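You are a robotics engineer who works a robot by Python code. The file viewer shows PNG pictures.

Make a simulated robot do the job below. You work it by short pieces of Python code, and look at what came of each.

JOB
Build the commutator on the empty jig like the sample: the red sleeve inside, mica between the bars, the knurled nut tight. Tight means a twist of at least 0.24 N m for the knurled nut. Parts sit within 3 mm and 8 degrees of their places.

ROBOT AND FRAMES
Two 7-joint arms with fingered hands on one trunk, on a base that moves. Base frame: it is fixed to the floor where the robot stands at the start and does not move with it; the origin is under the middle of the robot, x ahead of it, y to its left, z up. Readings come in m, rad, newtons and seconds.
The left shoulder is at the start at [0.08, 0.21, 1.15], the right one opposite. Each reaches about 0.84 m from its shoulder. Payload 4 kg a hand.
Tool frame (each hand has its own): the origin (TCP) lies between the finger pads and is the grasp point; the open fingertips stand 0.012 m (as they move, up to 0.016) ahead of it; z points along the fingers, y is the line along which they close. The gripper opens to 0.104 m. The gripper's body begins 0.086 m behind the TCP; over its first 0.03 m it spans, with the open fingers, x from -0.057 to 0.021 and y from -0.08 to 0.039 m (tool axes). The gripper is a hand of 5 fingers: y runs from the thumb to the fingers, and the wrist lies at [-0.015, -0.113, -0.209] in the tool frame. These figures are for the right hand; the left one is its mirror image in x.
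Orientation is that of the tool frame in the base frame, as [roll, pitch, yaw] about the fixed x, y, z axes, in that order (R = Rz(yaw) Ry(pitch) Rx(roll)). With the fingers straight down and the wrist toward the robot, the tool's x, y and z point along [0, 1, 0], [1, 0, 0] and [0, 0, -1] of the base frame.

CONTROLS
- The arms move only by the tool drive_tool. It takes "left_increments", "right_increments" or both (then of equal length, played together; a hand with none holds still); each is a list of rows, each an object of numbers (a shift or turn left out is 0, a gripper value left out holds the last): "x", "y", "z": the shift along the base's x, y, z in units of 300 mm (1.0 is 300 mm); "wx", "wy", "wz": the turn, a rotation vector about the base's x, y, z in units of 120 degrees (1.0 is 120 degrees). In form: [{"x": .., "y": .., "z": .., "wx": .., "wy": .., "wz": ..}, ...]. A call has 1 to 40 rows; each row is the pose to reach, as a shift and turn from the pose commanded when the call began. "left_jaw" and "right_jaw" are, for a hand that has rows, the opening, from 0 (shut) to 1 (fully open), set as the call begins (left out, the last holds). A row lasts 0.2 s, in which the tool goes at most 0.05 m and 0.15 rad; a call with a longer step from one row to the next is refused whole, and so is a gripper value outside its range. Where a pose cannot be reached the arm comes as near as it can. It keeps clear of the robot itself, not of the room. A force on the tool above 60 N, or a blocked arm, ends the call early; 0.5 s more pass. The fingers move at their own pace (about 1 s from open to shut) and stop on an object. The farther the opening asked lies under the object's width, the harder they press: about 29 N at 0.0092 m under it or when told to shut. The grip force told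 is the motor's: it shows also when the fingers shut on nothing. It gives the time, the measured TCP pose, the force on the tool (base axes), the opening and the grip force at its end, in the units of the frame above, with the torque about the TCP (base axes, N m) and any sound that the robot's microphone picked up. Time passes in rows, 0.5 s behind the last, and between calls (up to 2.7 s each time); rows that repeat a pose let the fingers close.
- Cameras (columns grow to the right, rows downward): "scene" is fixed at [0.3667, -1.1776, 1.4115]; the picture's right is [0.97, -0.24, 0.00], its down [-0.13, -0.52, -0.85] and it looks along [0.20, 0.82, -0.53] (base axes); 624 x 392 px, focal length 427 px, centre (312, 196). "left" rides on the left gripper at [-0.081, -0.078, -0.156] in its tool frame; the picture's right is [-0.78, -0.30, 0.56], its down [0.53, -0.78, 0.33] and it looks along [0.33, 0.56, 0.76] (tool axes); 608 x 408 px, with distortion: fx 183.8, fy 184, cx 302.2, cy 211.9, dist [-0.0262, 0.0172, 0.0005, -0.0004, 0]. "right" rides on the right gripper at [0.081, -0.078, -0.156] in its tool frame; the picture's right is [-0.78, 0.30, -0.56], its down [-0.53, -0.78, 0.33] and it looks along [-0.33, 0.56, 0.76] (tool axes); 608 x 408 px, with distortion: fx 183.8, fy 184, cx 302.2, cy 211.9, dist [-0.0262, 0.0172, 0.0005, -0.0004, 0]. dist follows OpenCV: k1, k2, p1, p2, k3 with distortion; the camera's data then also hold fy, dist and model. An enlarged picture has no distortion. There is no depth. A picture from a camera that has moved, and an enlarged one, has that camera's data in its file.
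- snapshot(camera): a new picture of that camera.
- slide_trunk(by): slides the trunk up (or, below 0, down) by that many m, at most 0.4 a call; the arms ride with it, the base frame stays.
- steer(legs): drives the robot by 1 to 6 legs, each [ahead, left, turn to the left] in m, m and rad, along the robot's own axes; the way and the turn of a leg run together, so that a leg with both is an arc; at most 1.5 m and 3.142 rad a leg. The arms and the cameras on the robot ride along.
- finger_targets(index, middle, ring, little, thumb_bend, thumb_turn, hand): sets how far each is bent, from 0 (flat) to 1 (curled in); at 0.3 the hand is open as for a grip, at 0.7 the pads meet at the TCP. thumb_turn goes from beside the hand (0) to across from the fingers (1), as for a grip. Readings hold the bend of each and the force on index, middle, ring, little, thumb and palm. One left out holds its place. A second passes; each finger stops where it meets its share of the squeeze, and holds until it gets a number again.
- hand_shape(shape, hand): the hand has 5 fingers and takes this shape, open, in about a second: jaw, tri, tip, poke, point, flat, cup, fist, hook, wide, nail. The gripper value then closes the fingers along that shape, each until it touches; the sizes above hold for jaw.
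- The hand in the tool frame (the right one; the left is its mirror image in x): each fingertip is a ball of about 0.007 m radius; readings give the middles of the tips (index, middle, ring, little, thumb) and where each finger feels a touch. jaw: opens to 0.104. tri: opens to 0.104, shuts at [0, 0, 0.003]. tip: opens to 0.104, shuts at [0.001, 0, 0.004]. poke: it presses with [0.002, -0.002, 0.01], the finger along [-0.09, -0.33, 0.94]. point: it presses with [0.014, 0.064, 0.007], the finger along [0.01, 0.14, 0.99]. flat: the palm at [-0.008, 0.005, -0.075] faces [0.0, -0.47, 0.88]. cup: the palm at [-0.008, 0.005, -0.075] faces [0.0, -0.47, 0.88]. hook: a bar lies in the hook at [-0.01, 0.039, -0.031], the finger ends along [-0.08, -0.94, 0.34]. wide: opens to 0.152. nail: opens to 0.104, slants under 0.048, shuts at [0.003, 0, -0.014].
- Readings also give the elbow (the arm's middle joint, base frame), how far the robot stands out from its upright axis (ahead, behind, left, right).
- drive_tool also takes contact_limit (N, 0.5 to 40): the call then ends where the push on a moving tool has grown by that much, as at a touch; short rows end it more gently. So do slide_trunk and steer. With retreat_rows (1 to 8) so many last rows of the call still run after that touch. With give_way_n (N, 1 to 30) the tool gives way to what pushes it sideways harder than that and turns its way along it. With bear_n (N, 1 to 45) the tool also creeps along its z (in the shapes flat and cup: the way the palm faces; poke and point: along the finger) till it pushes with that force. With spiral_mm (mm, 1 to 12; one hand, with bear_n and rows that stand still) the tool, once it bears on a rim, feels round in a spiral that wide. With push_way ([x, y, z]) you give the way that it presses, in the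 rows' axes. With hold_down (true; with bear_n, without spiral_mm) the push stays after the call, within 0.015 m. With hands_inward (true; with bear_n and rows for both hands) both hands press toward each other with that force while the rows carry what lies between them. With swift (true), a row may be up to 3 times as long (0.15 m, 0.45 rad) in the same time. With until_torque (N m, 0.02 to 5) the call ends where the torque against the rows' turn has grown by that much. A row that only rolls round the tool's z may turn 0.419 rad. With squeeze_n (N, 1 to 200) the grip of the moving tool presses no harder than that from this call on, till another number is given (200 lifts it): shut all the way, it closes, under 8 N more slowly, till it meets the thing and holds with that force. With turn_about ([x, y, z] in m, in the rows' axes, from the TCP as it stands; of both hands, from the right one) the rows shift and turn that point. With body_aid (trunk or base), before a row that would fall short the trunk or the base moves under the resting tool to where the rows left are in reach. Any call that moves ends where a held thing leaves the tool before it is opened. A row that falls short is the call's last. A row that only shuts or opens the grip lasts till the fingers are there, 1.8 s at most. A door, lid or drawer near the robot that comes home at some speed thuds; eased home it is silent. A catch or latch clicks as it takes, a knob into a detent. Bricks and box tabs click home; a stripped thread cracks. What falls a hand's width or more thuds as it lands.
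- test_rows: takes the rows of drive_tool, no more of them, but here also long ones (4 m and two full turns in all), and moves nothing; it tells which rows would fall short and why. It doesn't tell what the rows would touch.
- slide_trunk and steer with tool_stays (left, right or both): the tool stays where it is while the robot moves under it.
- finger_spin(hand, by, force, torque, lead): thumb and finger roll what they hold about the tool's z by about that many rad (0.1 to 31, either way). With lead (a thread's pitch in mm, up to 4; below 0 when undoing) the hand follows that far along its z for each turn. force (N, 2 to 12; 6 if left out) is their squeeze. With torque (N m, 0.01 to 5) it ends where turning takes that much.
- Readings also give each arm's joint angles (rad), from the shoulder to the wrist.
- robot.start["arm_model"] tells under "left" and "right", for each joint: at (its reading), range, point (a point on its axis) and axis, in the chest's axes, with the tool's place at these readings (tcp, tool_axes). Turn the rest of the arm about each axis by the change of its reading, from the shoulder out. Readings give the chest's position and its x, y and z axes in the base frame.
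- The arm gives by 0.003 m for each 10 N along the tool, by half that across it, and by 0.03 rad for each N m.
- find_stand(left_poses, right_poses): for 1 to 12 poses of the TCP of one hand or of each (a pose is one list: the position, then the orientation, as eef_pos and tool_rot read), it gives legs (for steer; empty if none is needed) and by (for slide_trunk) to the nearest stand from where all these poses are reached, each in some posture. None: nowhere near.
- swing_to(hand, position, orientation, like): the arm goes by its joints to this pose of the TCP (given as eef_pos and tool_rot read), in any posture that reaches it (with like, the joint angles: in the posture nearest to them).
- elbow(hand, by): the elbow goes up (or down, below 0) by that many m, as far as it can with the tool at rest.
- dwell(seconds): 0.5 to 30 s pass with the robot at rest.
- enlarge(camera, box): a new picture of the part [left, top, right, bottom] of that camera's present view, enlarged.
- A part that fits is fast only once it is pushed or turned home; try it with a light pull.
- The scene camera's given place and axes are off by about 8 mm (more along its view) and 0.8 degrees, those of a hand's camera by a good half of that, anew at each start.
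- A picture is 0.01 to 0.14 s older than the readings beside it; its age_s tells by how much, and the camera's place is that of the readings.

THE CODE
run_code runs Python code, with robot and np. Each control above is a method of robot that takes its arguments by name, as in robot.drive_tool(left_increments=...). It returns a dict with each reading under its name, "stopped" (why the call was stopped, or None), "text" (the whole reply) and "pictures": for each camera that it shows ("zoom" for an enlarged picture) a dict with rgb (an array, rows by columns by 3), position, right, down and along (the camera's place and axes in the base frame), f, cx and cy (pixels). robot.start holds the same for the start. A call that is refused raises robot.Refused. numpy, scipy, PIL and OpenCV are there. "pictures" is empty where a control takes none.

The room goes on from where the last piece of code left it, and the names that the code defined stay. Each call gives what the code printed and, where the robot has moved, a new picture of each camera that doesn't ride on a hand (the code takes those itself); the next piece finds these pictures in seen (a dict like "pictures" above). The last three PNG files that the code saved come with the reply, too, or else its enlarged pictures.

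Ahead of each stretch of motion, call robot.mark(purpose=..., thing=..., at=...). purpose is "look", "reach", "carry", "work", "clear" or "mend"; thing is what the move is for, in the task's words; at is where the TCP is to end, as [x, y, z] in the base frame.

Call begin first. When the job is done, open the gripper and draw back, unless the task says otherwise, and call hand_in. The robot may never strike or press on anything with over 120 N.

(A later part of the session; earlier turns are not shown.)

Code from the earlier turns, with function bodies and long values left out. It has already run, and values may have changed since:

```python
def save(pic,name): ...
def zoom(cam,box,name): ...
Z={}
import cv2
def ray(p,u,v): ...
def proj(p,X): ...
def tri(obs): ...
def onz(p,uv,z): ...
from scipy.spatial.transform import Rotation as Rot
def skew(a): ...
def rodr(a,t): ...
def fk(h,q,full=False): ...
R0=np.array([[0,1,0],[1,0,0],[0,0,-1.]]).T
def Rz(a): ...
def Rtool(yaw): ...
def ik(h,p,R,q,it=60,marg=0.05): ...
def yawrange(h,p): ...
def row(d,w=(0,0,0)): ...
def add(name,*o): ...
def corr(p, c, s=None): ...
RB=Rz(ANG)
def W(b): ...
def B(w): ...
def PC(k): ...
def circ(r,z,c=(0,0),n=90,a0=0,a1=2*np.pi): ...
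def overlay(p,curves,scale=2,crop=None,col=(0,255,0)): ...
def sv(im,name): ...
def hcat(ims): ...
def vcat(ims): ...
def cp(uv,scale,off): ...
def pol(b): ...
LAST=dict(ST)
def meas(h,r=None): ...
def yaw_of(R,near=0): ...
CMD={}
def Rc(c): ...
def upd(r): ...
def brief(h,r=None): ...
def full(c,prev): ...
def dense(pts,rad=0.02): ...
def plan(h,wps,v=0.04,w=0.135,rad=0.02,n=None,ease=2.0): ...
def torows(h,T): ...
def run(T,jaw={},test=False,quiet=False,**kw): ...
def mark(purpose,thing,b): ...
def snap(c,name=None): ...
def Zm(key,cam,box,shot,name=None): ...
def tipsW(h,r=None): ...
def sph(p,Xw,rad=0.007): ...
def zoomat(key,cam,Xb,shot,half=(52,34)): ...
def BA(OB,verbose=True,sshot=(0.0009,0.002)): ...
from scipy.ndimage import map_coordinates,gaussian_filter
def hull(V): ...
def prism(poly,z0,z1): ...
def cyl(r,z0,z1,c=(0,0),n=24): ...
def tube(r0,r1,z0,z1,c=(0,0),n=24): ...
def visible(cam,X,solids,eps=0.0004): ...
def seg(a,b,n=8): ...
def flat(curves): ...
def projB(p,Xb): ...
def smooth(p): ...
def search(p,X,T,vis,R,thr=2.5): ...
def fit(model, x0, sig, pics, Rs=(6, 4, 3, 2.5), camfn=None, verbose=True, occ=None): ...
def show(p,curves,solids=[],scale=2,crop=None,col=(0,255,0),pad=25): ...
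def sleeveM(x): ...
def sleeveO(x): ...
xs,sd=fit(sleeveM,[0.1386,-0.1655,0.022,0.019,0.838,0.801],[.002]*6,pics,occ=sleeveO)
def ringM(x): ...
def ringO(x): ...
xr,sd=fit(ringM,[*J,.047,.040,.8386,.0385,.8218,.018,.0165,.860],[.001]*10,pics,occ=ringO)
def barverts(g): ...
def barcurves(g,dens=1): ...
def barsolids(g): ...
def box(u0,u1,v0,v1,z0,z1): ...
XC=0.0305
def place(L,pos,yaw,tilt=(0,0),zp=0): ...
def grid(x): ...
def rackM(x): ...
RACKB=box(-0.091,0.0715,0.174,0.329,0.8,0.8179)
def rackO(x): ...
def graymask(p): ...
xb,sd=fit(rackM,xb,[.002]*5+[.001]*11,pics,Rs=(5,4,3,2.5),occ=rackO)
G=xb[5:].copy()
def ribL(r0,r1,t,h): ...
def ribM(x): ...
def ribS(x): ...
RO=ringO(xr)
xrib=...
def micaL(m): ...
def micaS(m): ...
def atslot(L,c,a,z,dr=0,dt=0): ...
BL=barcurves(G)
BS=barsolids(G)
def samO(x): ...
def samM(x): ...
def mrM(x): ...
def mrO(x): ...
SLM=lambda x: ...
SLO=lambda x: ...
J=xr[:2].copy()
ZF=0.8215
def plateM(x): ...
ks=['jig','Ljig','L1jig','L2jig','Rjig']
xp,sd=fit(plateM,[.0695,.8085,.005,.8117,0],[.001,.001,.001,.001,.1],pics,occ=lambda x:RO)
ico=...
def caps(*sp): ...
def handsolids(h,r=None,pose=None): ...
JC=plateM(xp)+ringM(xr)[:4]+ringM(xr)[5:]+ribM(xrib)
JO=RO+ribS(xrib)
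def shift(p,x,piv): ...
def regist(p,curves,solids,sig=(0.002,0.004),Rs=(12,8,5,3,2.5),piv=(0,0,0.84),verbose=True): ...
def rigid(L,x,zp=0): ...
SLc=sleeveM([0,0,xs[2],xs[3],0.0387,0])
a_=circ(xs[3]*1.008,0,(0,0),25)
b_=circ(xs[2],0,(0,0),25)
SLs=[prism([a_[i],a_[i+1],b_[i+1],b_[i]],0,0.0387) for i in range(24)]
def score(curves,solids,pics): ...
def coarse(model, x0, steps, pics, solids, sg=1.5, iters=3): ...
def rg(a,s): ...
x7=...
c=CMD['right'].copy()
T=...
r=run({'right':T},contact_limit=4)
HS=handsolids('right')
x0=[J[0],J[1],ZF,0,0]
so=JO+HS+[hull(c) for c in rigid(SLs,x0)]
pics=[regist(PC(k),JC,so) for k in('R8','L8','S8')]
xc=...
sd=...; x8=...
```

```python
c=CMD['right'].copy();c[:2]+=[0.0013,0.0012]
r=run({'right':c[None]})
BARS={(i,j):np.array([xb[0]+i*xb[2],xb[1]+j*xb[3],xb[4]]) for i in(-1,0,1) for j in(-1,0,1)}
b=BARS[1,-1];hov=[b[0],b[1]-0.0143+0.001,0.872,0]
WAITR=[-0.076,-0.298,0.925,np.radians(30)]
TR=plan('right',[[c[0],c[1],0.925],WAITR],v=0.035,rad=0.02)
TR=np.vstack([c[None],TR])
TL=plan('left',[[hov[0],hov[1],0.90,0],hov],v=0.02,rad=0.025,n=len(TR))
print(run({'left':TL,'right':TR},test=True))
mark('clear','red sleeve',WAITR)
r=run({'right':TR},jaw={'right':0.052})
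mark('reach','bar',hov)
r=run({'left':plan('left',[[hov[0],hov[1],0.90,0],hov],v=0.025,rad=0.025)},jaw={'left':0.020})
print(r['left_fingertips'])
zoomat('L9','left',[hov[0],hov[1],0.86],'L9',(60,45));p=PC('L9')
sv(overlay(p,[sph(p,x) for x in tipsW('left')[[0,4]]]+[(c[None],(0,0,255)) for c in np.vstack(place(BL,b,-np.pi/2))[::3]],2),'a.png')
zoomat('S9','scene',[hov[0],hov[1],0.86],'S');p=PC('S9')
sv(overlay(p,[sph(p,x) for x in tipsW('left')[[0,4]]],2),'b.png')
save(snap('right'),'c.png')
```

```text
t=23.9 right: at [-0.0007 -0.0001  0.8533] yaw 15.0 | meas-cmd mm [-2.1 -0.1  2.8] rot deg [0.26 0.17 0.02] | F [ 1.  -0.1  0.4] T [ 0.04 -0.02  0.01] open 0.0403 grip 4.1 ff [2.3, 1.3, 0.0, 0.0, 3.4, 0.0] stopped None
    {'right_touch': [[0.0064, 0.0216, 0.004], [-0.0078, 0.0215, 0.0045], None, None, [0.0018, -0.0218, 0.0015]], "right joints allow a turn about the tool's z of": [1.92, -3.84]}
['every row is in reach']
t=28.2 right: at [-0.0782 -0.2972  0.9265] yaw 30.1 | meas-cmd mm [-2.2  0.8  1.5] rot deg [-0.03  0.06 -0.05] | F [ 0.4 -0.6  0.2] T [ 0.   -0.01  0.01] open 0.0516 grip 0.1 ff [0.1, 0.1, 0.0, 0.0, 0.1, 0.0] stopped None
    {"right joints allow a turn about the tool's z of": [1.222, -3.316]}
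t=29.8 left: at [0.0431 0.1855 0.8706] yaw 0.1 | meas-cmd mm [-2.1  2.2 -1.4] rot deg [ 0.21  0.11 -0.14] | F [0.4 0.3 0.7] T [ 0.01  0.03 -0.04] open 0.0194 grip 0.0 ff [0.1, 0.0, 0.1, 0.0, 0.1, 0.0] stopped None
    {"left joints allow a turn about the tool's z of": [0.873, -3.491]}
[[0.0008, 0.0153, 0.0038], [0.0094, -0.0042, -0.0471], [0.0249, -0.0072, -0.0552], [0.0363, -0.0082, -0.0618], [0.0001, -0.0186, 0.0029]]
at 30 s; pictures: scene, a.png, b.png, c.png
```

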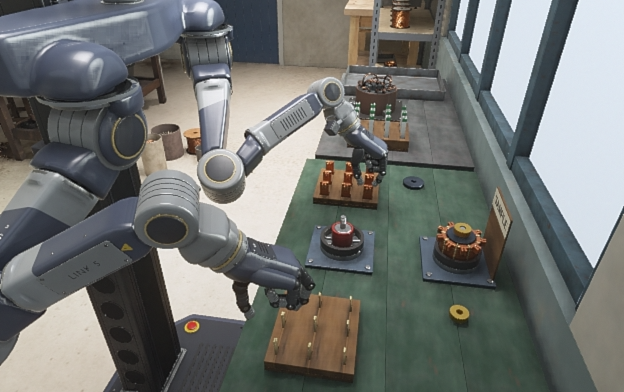

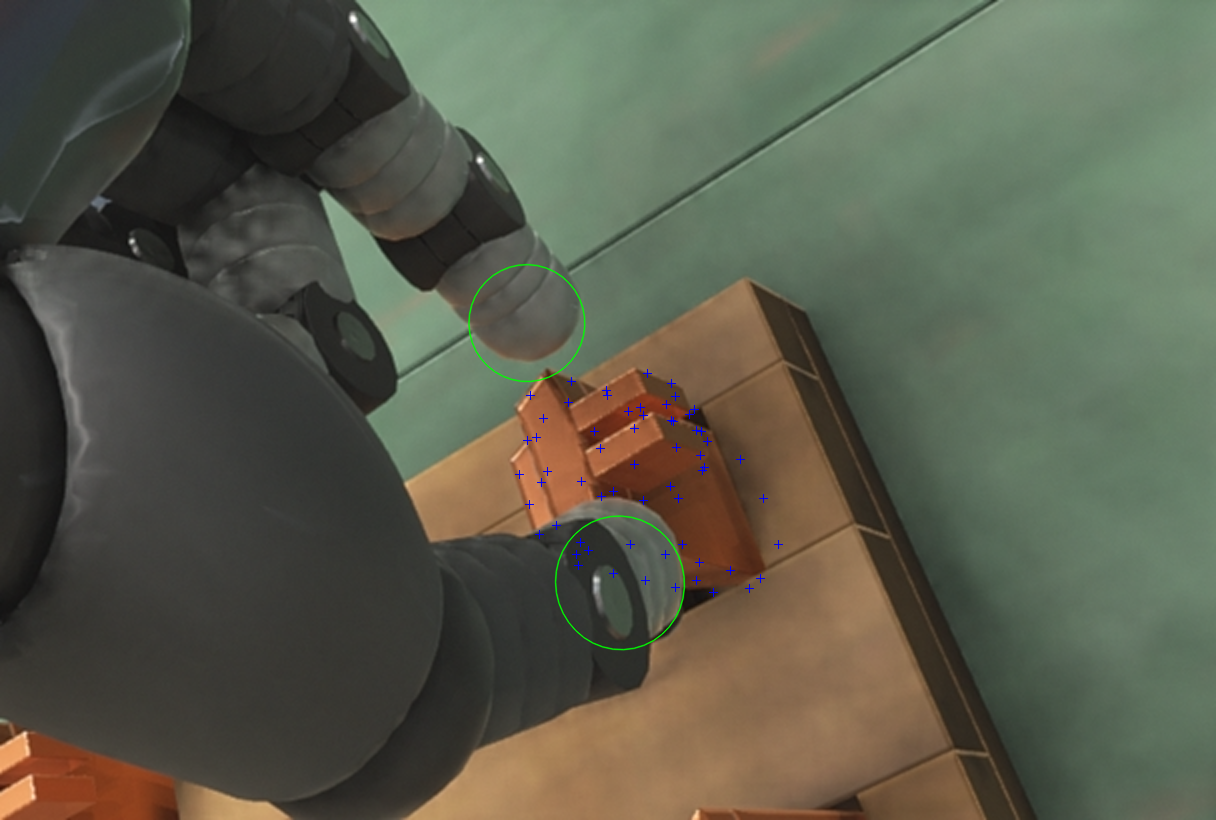

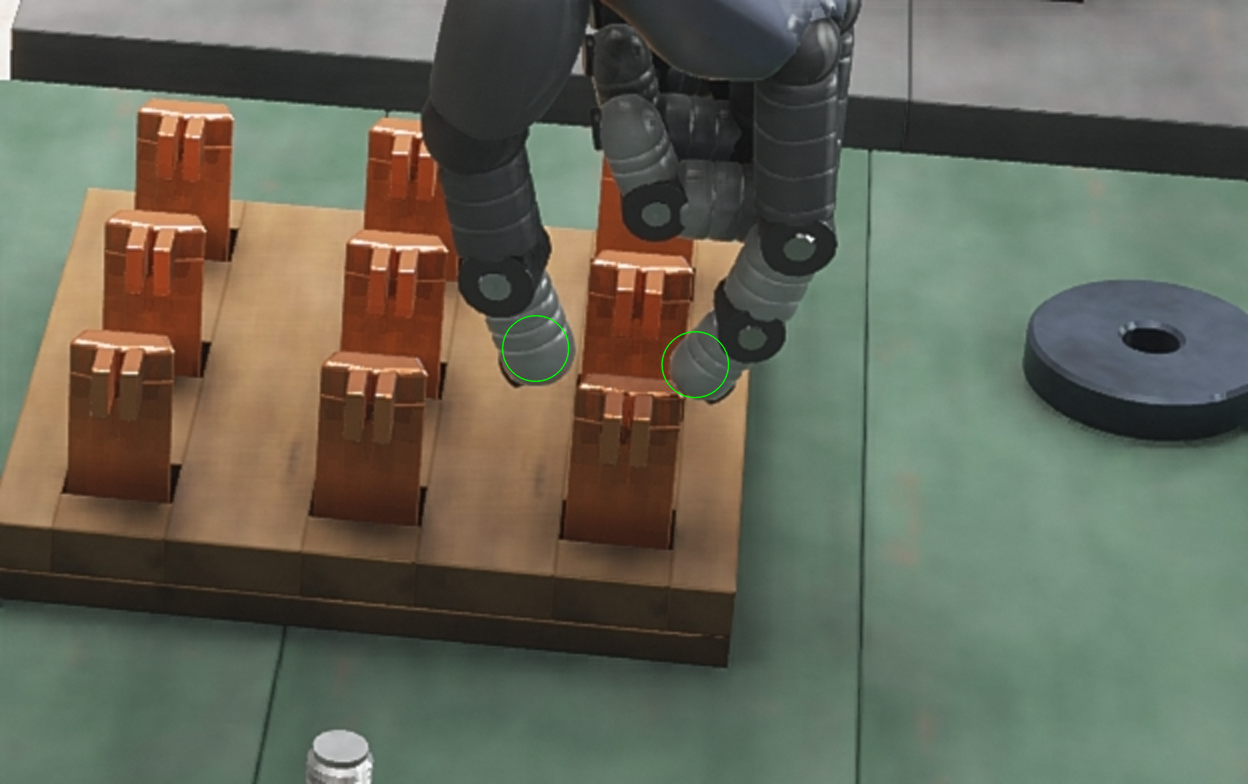

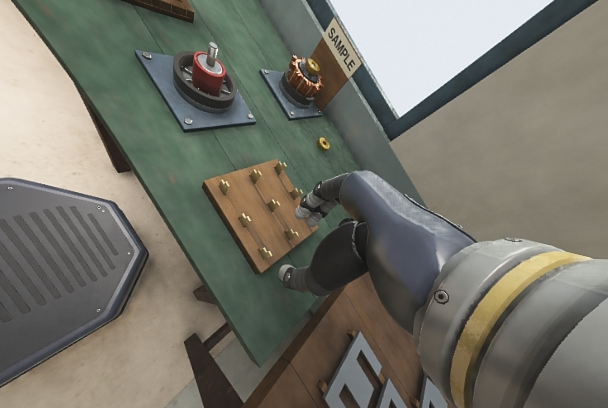

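```python
INRACK=set(BARS)
def boxedges(u0,u1,v0,v1,z,n=30):
    c=[(u0,v0,z),(u1,v0,z),(u1,v1,z),(u0,v1,z)];return [seg(c[i],c[(i+1)%4],n) for i in range(4)]
ks=['bars','Lbars','Rbars','L2bars'];pics=[PC(k) for k in ks];pics[3]['mask']=graymask(pics[3])
RS_=rackO(xb)[:-1]
xrk,sd=fit(lambda x:boxedges(*x),[-0.091,0.0715,0.174,0.329,0.8179],[.001]*5,pics,occ=lambda x:RS_);print(xrk)
def rackscene():
    return [c for k in INRACK for c in place(BL,BARS[k],-np.pi/2)]+boxedges(*xrk),[hull(c) for k in INRACK for c in place(BS,BARS[k],-np.pi/2)]+[RACKB]
def regist2(p,curves,solids,span=0.003,piv=(0,0,0.84),verbose=True,sig=(0.002,0.004)):
    X0=curves;st=span/6
    d=coarse(lambda x:[c-x for c in X0],np.zeros(3),[rg(span,st),rg(span,st),rg(span/2,span/4)],[p],solids)
    q=regist(shift(p,np.r_[d,0,0,0],piv),curves,solids,sig=sig,Rs=(5,3,2.5),piv=piv,verbose=False);q['reg'][:3]+=d
    if verbose:print('  reg mm',(q['reg'][:3]*1000).round(2),'deg',np.degrees(q['reg'][3:]).round(2),'score',round(score(curves,solids,[q]),2))
    return q
cu,so=rackscene();so=so+handsolids('left')
zoomat('L9w','left',[0.0,0.2,0.83],'L9',(110,80))
pL=regist2(PC('L9'),cu,so,piv=hov[:3]);pLw=regist2(PC('L9w'),cu,so,piv=hov[:3]);pS=regist2(PC('S9'),cu,so,piv=hov[:3])
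Xi,e1=tri([(pL,(525/2-.25,306/2-.25)),(pS,(703/2-.25,364/2-.25))]);Xt,e2=tri([(pL,(616/2-.25,565/2-.25)),(pS,(537/2-.25,350/2-.25))])
print(B(Xi),e1,B(Xt),e2,'mid',B((Xi+Xt)/2),'cmd',CMD['left'],'dist',np.linalg.norm(Xi-Xt))
sv(overlay(pL,[sph(pL,Xi,.0065),sph(pL,Xt,.0073)]+[(c[None],(0,0,255)) for c in np.vstack(place(BL,b,-np.pi/2))[::3]],2,(150,100,450,380)),'a.png')
sv(overlay(pS,[sph(pS,Xi,.0065),sph(pS,Xt,.0073)],4,(200,90,440,280)),'b.png')
```

```text
fit [(106, 0.25), (106, 0.26), (92, 0.26), (78, 0.01)]
[-0.0912  0.0718  0.174   0.3292  0.8183]
  reg mm [-1.21 -0.66  0.84] deg [ 0.03 -0.    0.05] score 0.09
  reg mm [-1.06 -0.47  0.1 ] deg [ 0.01 -0.1   0.06] score 0.5
  reg mm [ 0.01  0.97 -0.33] deg [-0.08 -0.1   0.01] score 0.81
[0.0598 0.1855 0.8673] [np.float64(0.4), np.float64(0.4)] [0.0251 0.1848 0.868 ] [np.float64(0.2), np.float64(0.2)] mid [0.0424 0.1852 0.8677] cmd [0.0452 0.1832 0.872  0.     0.     0.    ] dist 0.034675549732865046
at 30 s; pictures: a.png, b.png
```

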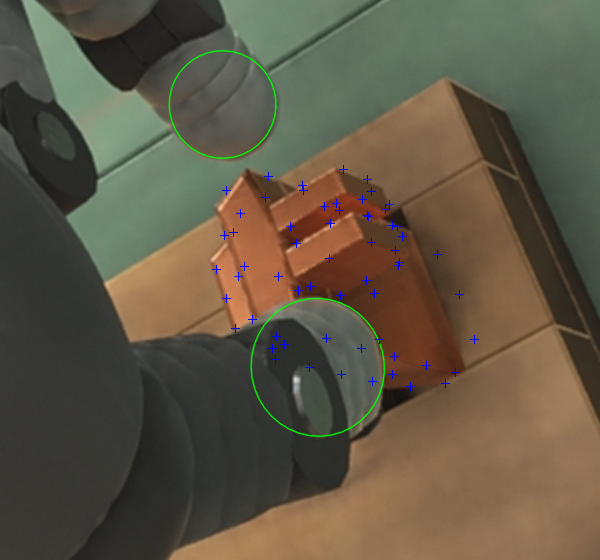

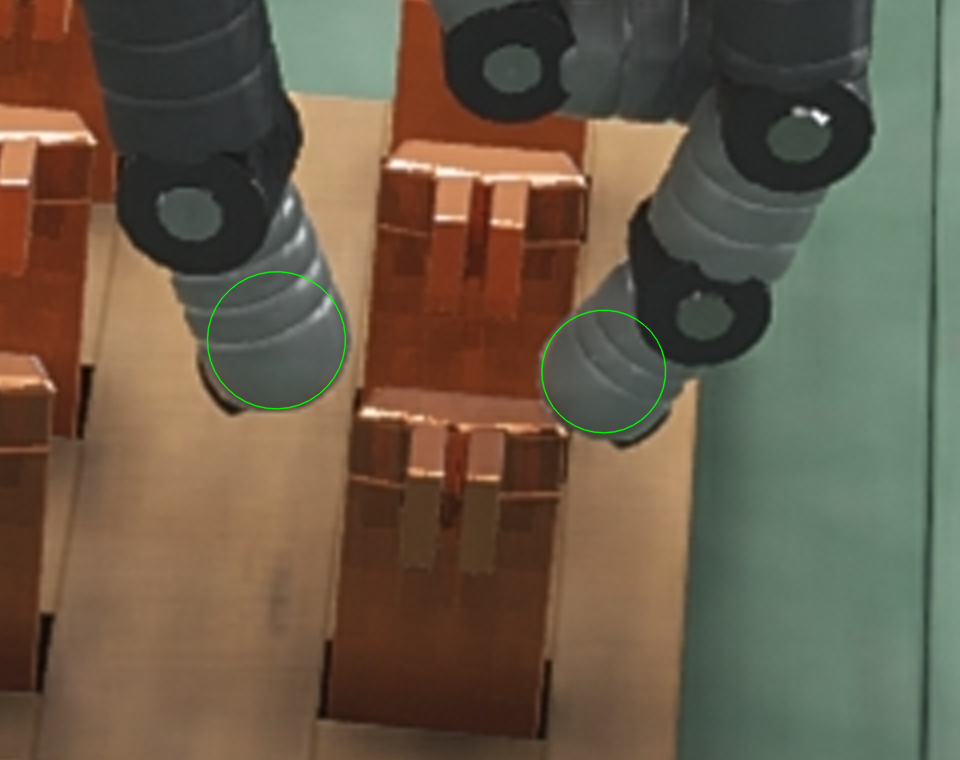

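```python
def score(curves,solids,pics):
    X,T=flat(curves);tot=0;n=0
    for p in pics:
        uv=projB(p,X);vis=visible(B(p['position']),X,solids)&(uv.min(1)>5)&(uv[:,0]<p['rgb'].shape[1]-6)&(uv[:,1]<p['rgb'].shape[0]-6);idx,q,nn,w=search(p,X,T,vis,2.5)
        d=np.abs(((projB(p,X[idx])-q)*nn).sum(1));tot+=(w*np.exp(-0.5*(d/0.8)**2)).sum();n+=vis.sum()
    return tot/max(n,1)
def camR(p): return np.array([p['right'],p['down'],p['along']]).T
mid=(Xi+Xt)/2+RB@np.array([0.00045,0,0])
PIN={'left':(mid-pL['position'])@camR(pL)};print(PIN)
def pinch(h,p): return B(p['position']+camR(p)@PIN[h])
XG=0.0448
gp=np.array([b[0],b[1]-(XG-XC),0.8511])
c=CMD['left'].copy();d=gp-pinch('left',pL);print(d)
T=plan('left',[[c[0]+d[0],c[1]+d[1],c[2]-0.004],c[:3]+d],v=0.008,rad=0.002)
mark('reach','bar',T[-1])
r=run({'left':T})
zoomat('L10','left',gp,'L10',(75,55));cu,so=rackscene();so=so+handsolids('left')
p10=regist2(PC('L10'),cu,so,piv=gp);print('pinch-target mm',(pinch('left',p10)-gp)*1000)
zoomat('S10','scene',gp,'S')
sv(hcat([show(p10,cu,so,1.5),overlay(PC('S10'),[],3,(170,70,470,290))]),'a.png')
```

```text
{'left': array([0.0066, 0.0367, 0.193 ])}
[ 0.0023 -0.0029 -0.0166]
t=30.8 left: at [0.0457 0.1828 0.8558] yaw 0.1 | meas-cmd mm [-1.7  2.5  0.4] rot deg [ 0.09  0.11 -0.14] | F [-0.6  0.4 -0.2] T [ 0.01 -0.03  0.02] open 0.0194 grip 0.1 ff [0.0, 0.1, 0.0, 0.0, 0.0, 0.1] stopped None
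    {"left joints allow a turn about the tool's z of": [2.269, -3.491]}
  reg mm [-0.71  1.27 -0.83] deg [-0.01 -0.07  0.08] score 0.66
pinch-target mm [ 0.1327  1.0704 -0.045 ]
at 31 s; pictures: scene, a.png
```

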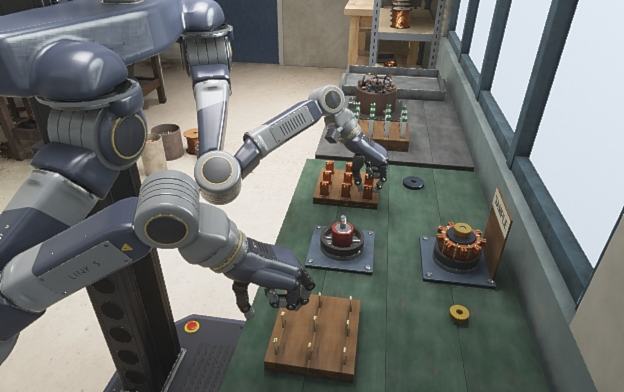

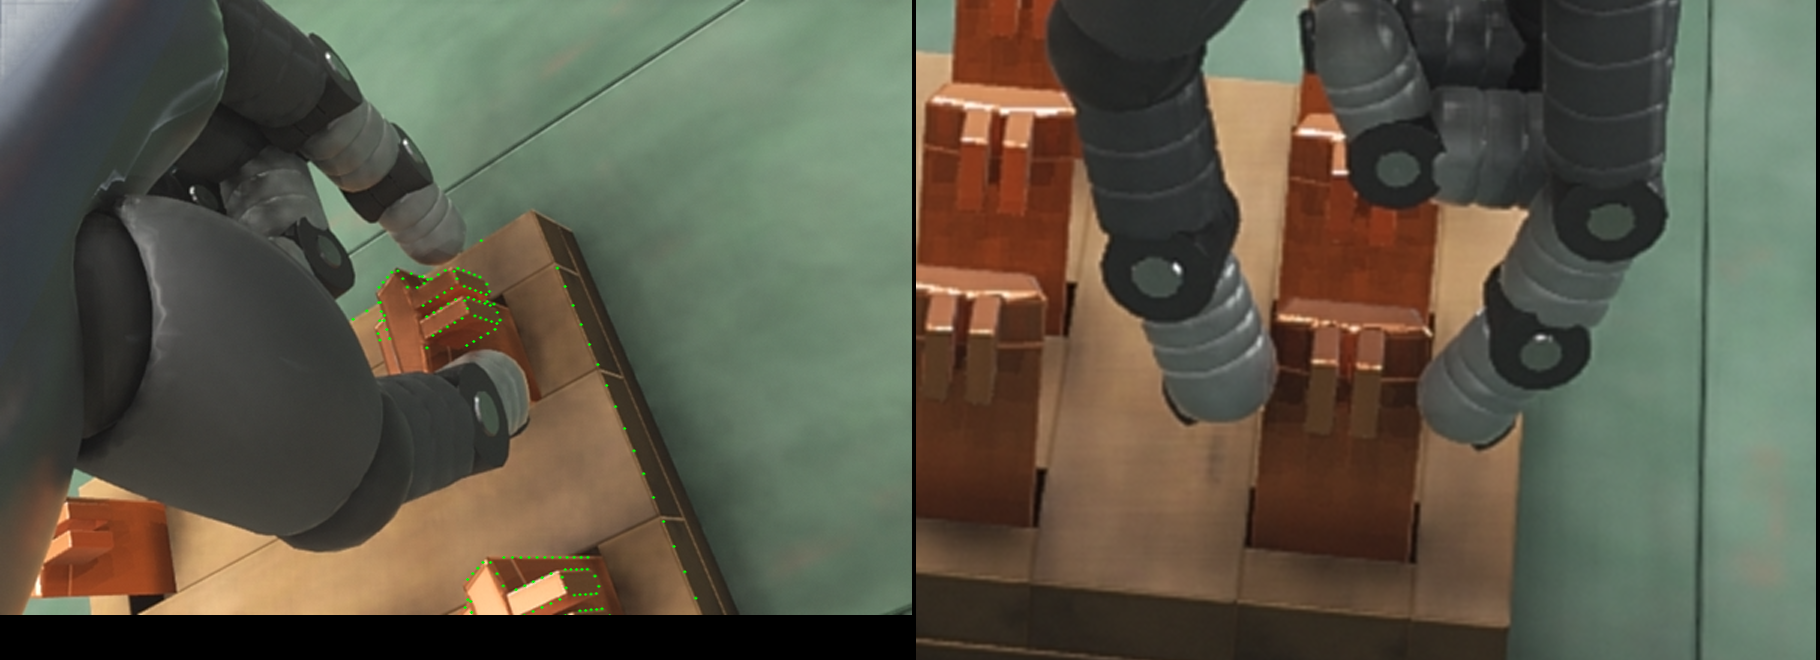

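```python
c=CMD['left'].copy();c[1]-=0.0006
r=run({'left':c[None]},jaw={'left':0.003},squeeze_n=7)
print(r['left_fingertips'],r.get('left_touch'))
zoomat('L11','left',gp,'L11',(75,55));cu,so=rackscene();so=so+handsolids('left')
p11=regist2(PC('L11'),cu,so,piv=gp);print('pinch-target mm',(pinch('left',p11)-gp)*1000)
zoomat('S11','scene',gp,'S')
sv(hcat([show(p11,cu,so,3,(170,100,430,320)),overlay(PC('S11'),[],3,(170,70,470,290))]),'a.png')
```

```text
t=31.9 left: at [0.0455 0.1814 0.8545] yaw 0.1 | meas-cmd mm [-2.   1.7 -0.9] rot deg [ 0.09  0.11 -0.14] | F [ 0.8 -0.3  0.4] T [ 0.    0.02 -0.03] open 0.0075 grip 6.9 ff [6.2, 0.0, 0.0, 0.0, 6.1, 0.0] stopped None
    {'left_touch': [[-0.0015, 0.0044, 0.0037], None, None, None, [-0.0002, -0.0057, 0.0024]], "left joints allow a turn about the tool's z of": [2.269, -3.491]}
[[-0.001, 0.0083, 0.0043], [0.0078, -0.0031, -0.0507], [0.0249, -0.0071, -0.0597], [0.0359, -0.0081, -0.0666], [0.0002, -0.0115, 0.0031]] [[-0.0015, 0.0044, 0.0037], None, None, None, [-0.0002, -0.0057, 0.0024]]
  reg mm [ 0.65 -0.2  -0.16] deg [ 0.01 -0.03 -0.  ] score 0.71
pinch-target mm [ 0.3426  0.4248 -1.9311]
at 32 s; pictures: scene, a.png
```

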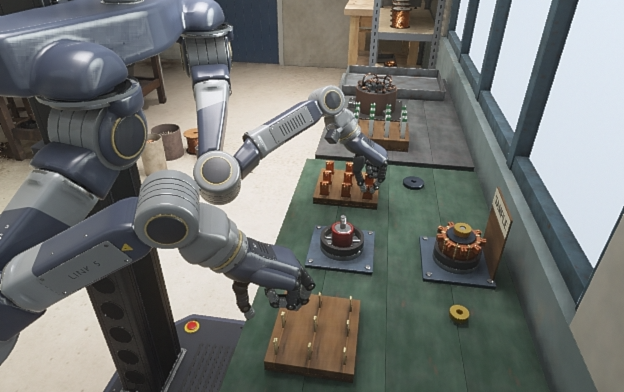

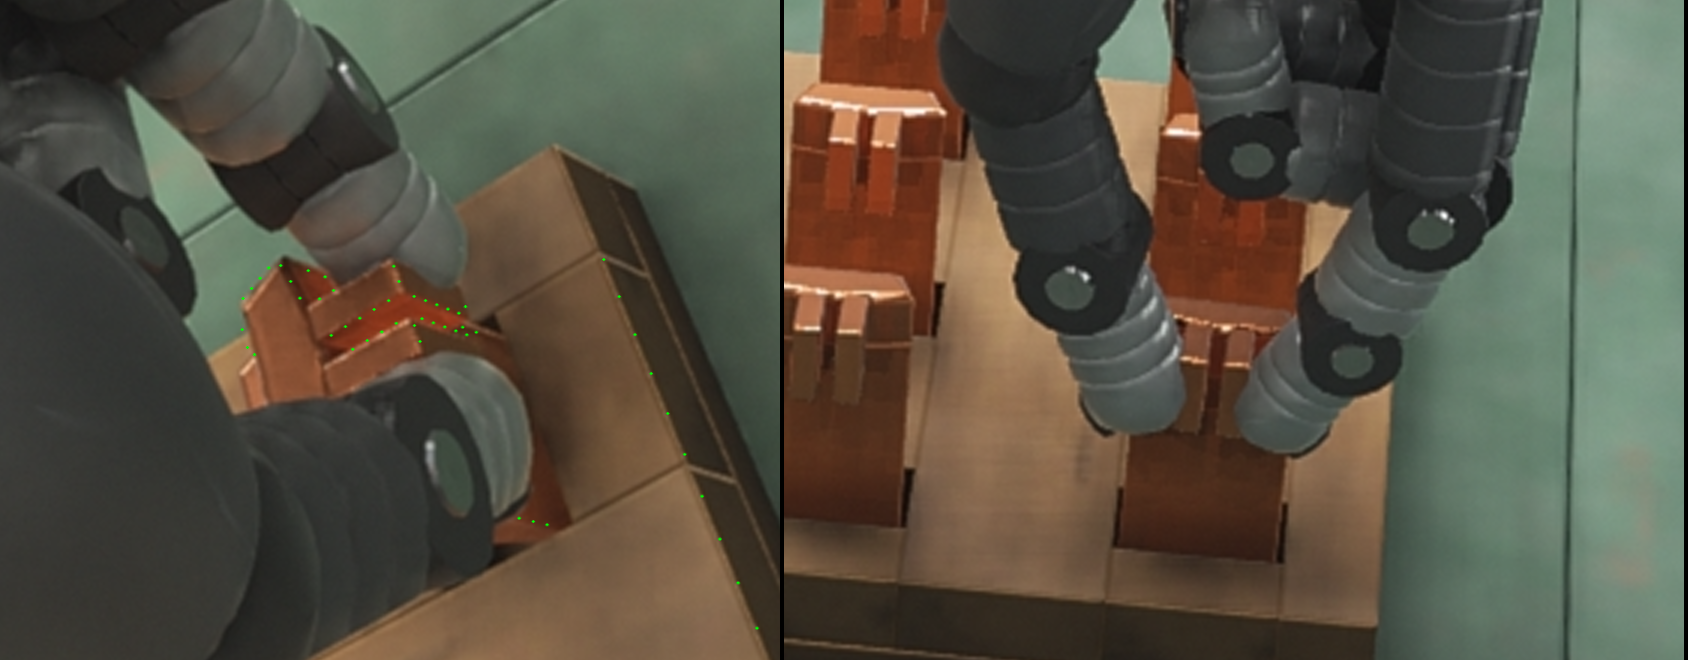

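```python
c=CMD['left'].copy();c[2]+=0.008
mark('carry','bar',[-0.015,0.043,0.868])
r=run({'left':np.array([c,c])})
print(r['left_fingertips'],r.get('left_touch'))
INRACK.discard((1,-1))
zoomat('L12','left',gp,'L12',(75,55));zoomat('S12','scene',gp,'S');zoomat('R12','right',gp,'R12')
ZP=0.042
def barat(L,x): return place(L,x[:3],x[3],x[4:6],ZP)   # x: position of (XC,0,0) if upright, yaw, tilt about radial, tilt about tangential (pivot at ZP)
def fitpart(L,S,x0,pics,static,span=(.003,.003,.003),ang=(.06,.08,.12),zp=None,verbose=True,sig=None):
    at=(lambda L,x:place(L,x[:3],x[3],x[4:6],ZP if zp is None else zp))
    oc=lambda x:static+[hull(c) for c in at(S,x)]
    x=coarse(lambda x:at(L,x),x0,[rg(span[0],span[0]/4),rg(span[1],span[1]/4),rg(span[2],span[2]/3),rg(ang[0],ang[0]),rg(ang[1],ang[1]/2),rg(ang[2],ang[2]/3)],pics,oc(np.array(x0)),sg=2)
    x=coarse(lambda x:at(L,x),x,[rg(.0006,.0003)]*3+[rg(.04,.02),rg(.02,.01),rg(.02,.01)],pics,oc(x),sg=1)
    x,sd=fit(lambda x:at(L,x),x,sig or [.001,.001,.001,.04,.03,.03],pics,Rs=(4,3,2.5),occ=oc,verbose=False)
    if verbose:print('  part',x[:3].round(5),'yaw %.1f tilt rad/tan %.1f %.1f'%tuple(np.degrees(x[3:])),'sd',(sd[:3]*1000).round(2),np.degrees(sd[3:]).round(1),'score',[round(score(at(L,x),oc(x),[p]),2) for p in pics])
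    return x
cu,so=rackscene();so=so+handsolids('left');x0=np.r_[b+[0,0,0.008],-np.pi/2,0,0];sb=so+[hull(c) for c in barat(BS,x0)]
pics=[regist2(PC(k),cu,sb,piv=gp) for k in('L12','S12')];print('pinch-target mm',(pinch('left',pics[0])-gp)*1000)
x12=fitpart(BL,BS,x0,pics,so);print((x12[:3]-b)*1000)
sb=so+[hull(c) for c in barat(BS,x12)]
sv(hcat([show(p,barat(BL,x12),sb,4,'auto',pad=40) for p in pics]),'a.png')
```

```text
t=32.7 left: at [0.0456 0.1819 0.8638] yaw 0.1 | meas-cmd mm [-1.9  2.1  0.4] rot deg [ 0.09  0.11 -0.14] | F [-0.2  0.6 -1.5] T [ 0.01  0.   -0.03] open 0.0075 grip 7.0 ff [6.1, 0.0, 0.0, 0.0, 6.2, 0.1] stopped None
    {'left_touch': [[-0.0018, 0.0039, 0.0039], None, None, None, [0.0001, -0.0058, 0.0031]], "left joints allow a turn about the tool's z of": [2.269, -3.491]}
[[-0.001, 0.0083, 0.0043], [0.0078, -0.0031, -0.0573], [0.0252, -0.0062, -0.0639], [0.036, -0.007, -0.0705], [0.0002, -0.0115, 0.0031]] [[-0.0018, 0.0039, 0.0039], None, None, None, [0.0001, -0.0058, 0.0031]]
  reg mm [ 0.36  0.51 -0.55] deg [-0.02 -0.07  0.  ] score 0.68
  reg mm [ 0.06  0.99 -0.38] deg [-0.1  -0.11  0.02] score 0.81
pinch-target mm [0.5434 0.0769 6.9846]
  part [0.0461 0.1969 0.8154] yaw -91.7 tilt rad/tan -1.0 -1.4 sd [0.21 0.22 0.33] [0.9 0.4 0.6] score [np.float64(0.59), np.float64(0.82)]
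[0.8937 0.3775 8.0707]
at 33 s; pictures: scene, a.png
```

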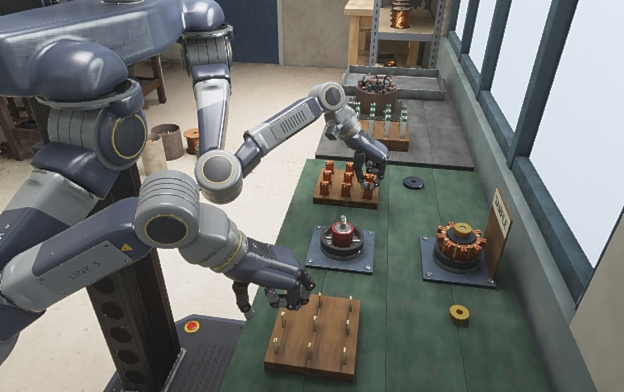

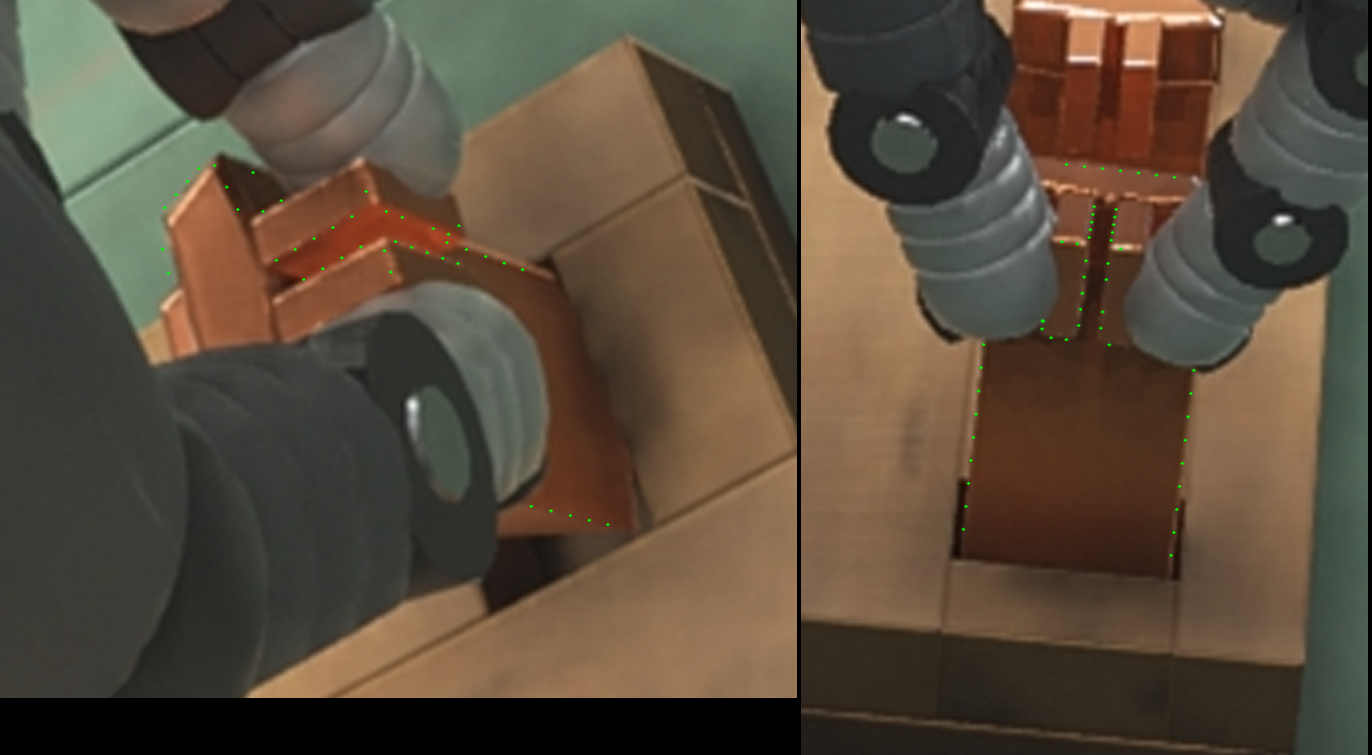

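```python
for uv in[(474,347),(543,540),(441,584)]: print((B(onz(PC('L2bar'),(uv[0]/2,uv[1]/2),0.8183))-BARS[-1,0])*1000)
for uv in[(833,178),(926,376),(803,427)]: print((B(onz(PC('L2bar'),(uv[0]/2,uv[1]/2),0.8183))-BARS[-1,-1])*1000)
print('outer face at',(XC-G[2])*1000,'inner',(XC-G[0])*1000)
V=np.vstack(barat(BS,x12)[:1]);print(((V[V[:,2]<0.82]-b)*1000).round(1))
```

```text
[12.2572 -8.4998 10.9825]
[-12.3701  -8.1428  10.9825]
[-12.38     7.8988  10.9825]
[12.1862 -8.5394 10.9825]
[-12.4558  -8.2603  10.9825]
[-12.2616   8.5211  10.9825]
outer face at -7.312325112764598 inner 7.097529022481661
[[  7.    6.3   7.8]
 [ -6.4   6.7   8. ]
 [-11.4  -5.8   8.4]
 [ -5.8  -7.3   8.4]
 [ -0.1  -7.9   8.3]
 [  5.6  -7.7   8.2]
 [ 11.3  -6.5   8. ]]
at 33 s; pictures: none, as the robot has not moved
```

```python
c=CMD['left'].copy();c[1]+=0.0013;c[2]+=0.001
r=run({'left':np.array([c,c])})
def samebox(key,ref,cam,shot):
    return Zm(key,cam,BOX[ref],shot)
zoomat('L13','left',gp+[0,0.0013,0.001],'L13',(75,55));zoomat('S13','scene',gp,'S')
def warp_to(p,q):
    M=np.array([[q['f']/p['f'],0,q['cx']-p['cx']*q['f']/p['f']],[0,q['f']/p['f'],q['cy']-p['cy']*q['f']/p['f']]])
    return cv2.warpAffine(p['rgb'],M,(q['rgb'].shape[1],q['rgb'].shape[0]),flags=cv2.INTER_CUBIC)
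g=[cv2.cvtColor(warp_to(Z[k],Z['L12']),cv2.COLOR_RGB2GRAY) for k in('L11','L12','L13')]
ims=[np.dstack([g[0],g[1],g[1]]),np.dstack([g[1],g[2],g[2]])]
sv(hcat([cv2.resize(i[140:310,230:400],None,fx=5,fy=5,interpolation=cv2.INTER_CUBIC) for i in ims]),'a.png')
cu,so=rackscene();so=so+handsolids('left');sb=so+[hull(c) for c in barat(BS,x12)]
pics=[regist2(PC(k),cu,sb,piv=gp) for k in('L13','S13')];print('pinch-target mm',(pinch('left',pics[0])-gp)*1000)
x13=fitpart(BL,BS,x12+[0,.0013,.001,0,0,0],pics,so);print((x13[:3]-b)*1000)
```

```text
t=33.4 left: at [0.0472 0.1826 0.8645] yaw 0.1 | meas-cmd mm [-0.2  1.6  0.1] rot deg [ 0.09  0.11 -0.14] | F [-0.2  0.8 -1.4] T [-0.01 -0.   -0.01] open 0.0075 grip 6.9 ff [6.2, 0.1, 0.0, 0.0, 6.2, 0.0] stopped None
    {'left_touch': [[-0.0013, 0.0042, 0.0039], None, None, None, [-0.0003, -0.0055, 0.003]], "left joints allow a turn about the tool's z of": [2.269, -3.491]}
  reg mm [-1.   -0.29 -0.73] deg [ 0.01 -0.04  0.02] score 0.7
  reg mm [ 0.04  1.11 -0.46] deg [-0.09 -0.12  0.02] score 0.8
pinch-target mm [0.9784 1.0669 8.1116]
  part [0.0465 0.1974 0.8161] yaw -91.1 tilt rad/tan -1.4 -1.9 sd [0.21 0.19 0.28] [0.8 0.4 0.6] score [np.float64(0.71), np.float64(0.89)]
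[1.2828 0.8284 8.7693]
at 33 s; pictures: scene, a.png
```

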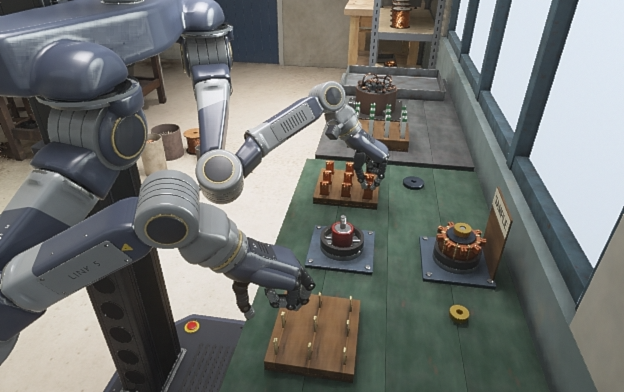

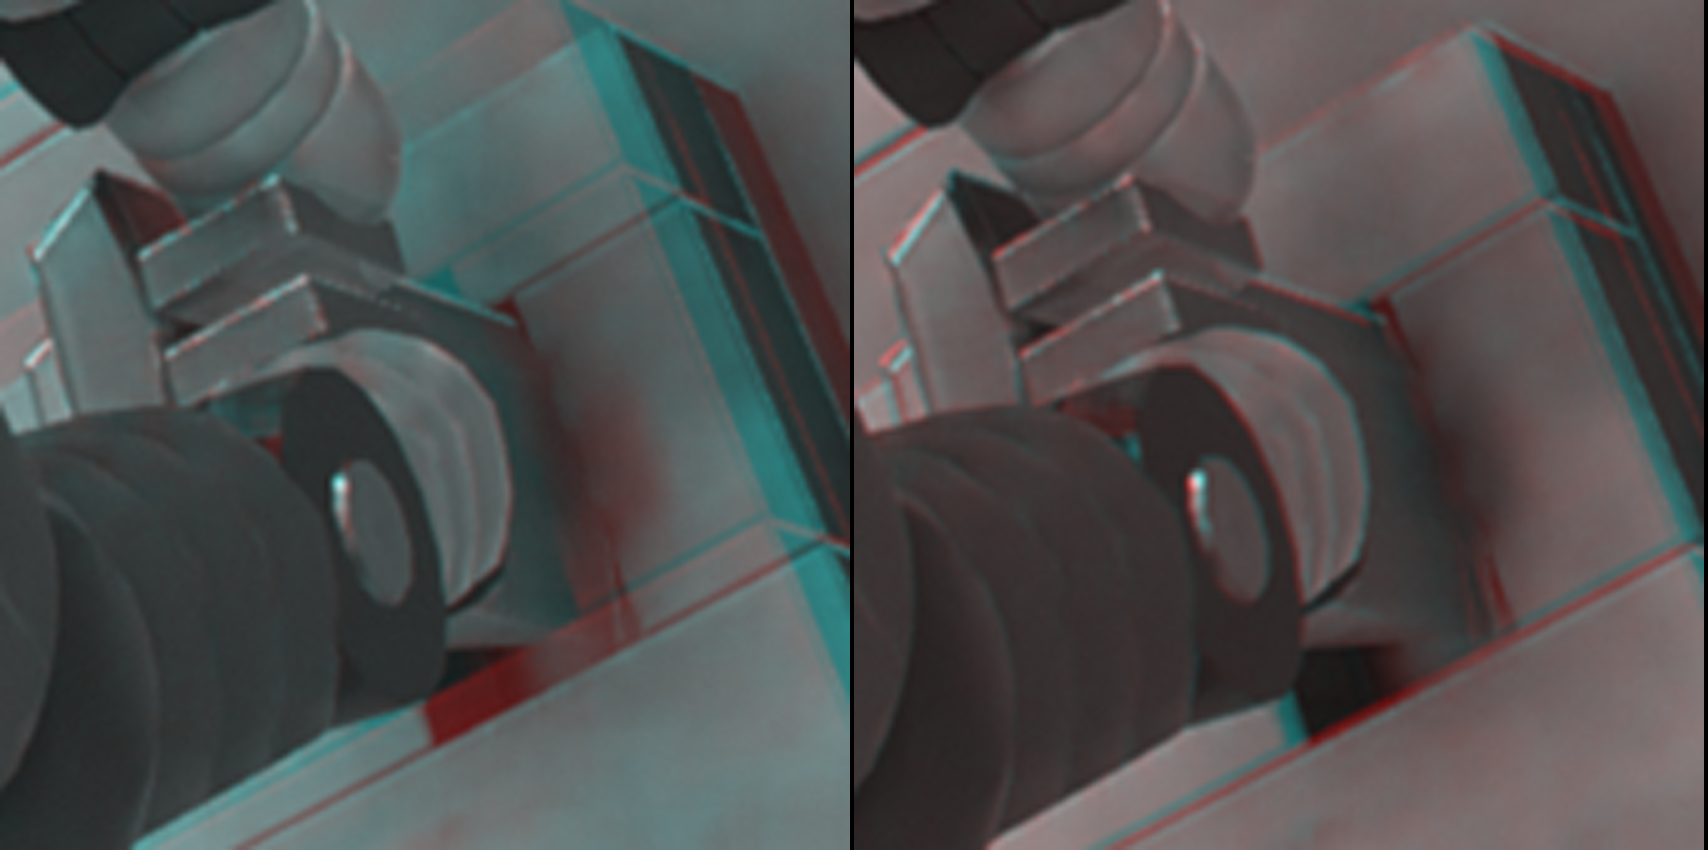

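```python
def partR(x): return Rz(x[3])@Rot.from_rotvec([x[4],x[5],0]).as_matrix()
def partP(x,zp=None): return np.array(x[:3])+[0,0,ZP if zp is None else zp]
def c_from(Rb,pos,near):
    # Rb: tool rotation in bench axes
    yaw=yaw_of(RB@Rb,near)
    for _ in range(3):
        rv=Rot.from_matrix((Rz(yaw)@R0).T@Rb).as_rotvec();yaw-=rv[2]
    return np.r_[pos,yaw,rv[:2]]
def retarget(h,x,xd,near=None,ktilt=1.0,kyaw=1.0,off=None):
    # hand command that brings the part from pose x to pose xd
    c=CMD[h];xd=np.array(xd,float);x=np.array(x,float)
    xd2=xd.copy();xd2[4:]=x[4:]+ktilt*(xd[4:]-x[4:])
    dR=partR(xd2)@partR(x).T
    tcp=c[:3]+(OFFS[h] if off is None else off)
    # keep the foot on its aim when the tilt is only partly undone
    foot=lambda y:partP(y)+partR(y)@np.array([0,0,-ZP])
    Pd=partP(xd2)+foot(xd)-foot(xd2)
    pos=Pd+dR@(tcp-partP(x))-(tcp-c[:3])
    dy=(xd[3]-x[3]+np.pi)%(2*np.pi)-np.pi
    return c_from(dR@RB.T@Rc(c),pos,c[3]+dy if near is None else near)
OFFS={'left':np.array([-0.002,0.002,-0.001]),'right':np.array([-0.002,0.0005,0.0015])}
def slotx(adeg,z,dr=0,dt=0):
    a=np.radians(adeg);return np.array([J[0]+(XC+dr)*np.cos(a)-dt*np.sin(a),J[1]+(XC+dr)*np.sin(a)+dt*np.cos(a),z,a,0,0])
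ZB=0.8213
xin=(x13+x12+[0,.0013,.001,0,0,0])/2
e=retarget('left',xin,slotx(110,0.867,dr=0.001),ktilt=0.5);print(e,np.degrees(e[3:]))
c=CMD['left'].copy()
T=plan('left',[[c[0],c[1],c[2]+0.015],[c[0],c[1],0.925,c[3]-0.35],[e[0],e[1],0.925,*e[3:]],e],v=0.025,w=0.14,rad=[0.005,0.02,0.006]);T=np.vstack([T,T[-1:]])
print(len(T),run({'left':T},test=True))
mark('carry','bar',e-[0,0,0.046,0,0,0])
r=run({'left':T})
print(r['left_fingertips'],r.get('left_touch'),r['left_elbow'],r['left_joint angles'])
def look(tag,Xb,cams=('left','right','scene'),own='left'):
    ks=[]
    for cm in cams:
        k=cm[0].upper()+tag;zoomat(k,cm,Xb,k,(52,34) if cm=='scene' else (95,68) if cm==own else (62,45));ks.append(k)
    return ks
ks=look('14',[0,0.01,0.86])
for k,n in zip(ks,'abc'):sv(overlay(PC(k),ringM(xr)[:2],1.5),n+'.png')
```

```text
[-0.0135  0.0424  0.9149 -2.7681 -0.011   0.0142] [-158.5999   -0.6305    0.8123]
23 ['every row is in reach']
t=41.2 left: at [-0.0145  0.0439  0.913 ] yaw -158.7 | meas-cmd mm [-1.   1.6 -1.9] rot deg [ 0.08 -0.24  0.14] | F [ 0.5  0.2 -1.8] T [ 0.03 -0.02 -0.01] open 0.0075 grip 7.2 ff [6.1, 0.0, 0.1, 0.0, 6.0, 0.1] stopped None
    {'left_touch': [[-0.0008, 0.0057, 0.0042], None, None, None, [-0.0005, -0.0053, 0.0033]], "left joints allow a turn about the tool's z of": [1.396, -4.363]}
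[[-0.001, 0.0083, 0.0043], [0.0074, -0.0021, -0.0586], [0.0251, -0.0037, -0.0646], [0.037, -0.0045, -0.0695], [0.0002, -0.0115, 0.0031]] [[-0.0008, 0.0057, 0.0042], None, None, None, [-0.0005, -0.0053, 0.0033]] [0.6643, -0.1546, 1.087] [0.325, 1.367, -1.391, 1.26, 1.969, -1.824, -1.751]
at 41 s; pictures: scene, a.png, b.png, c.png
```

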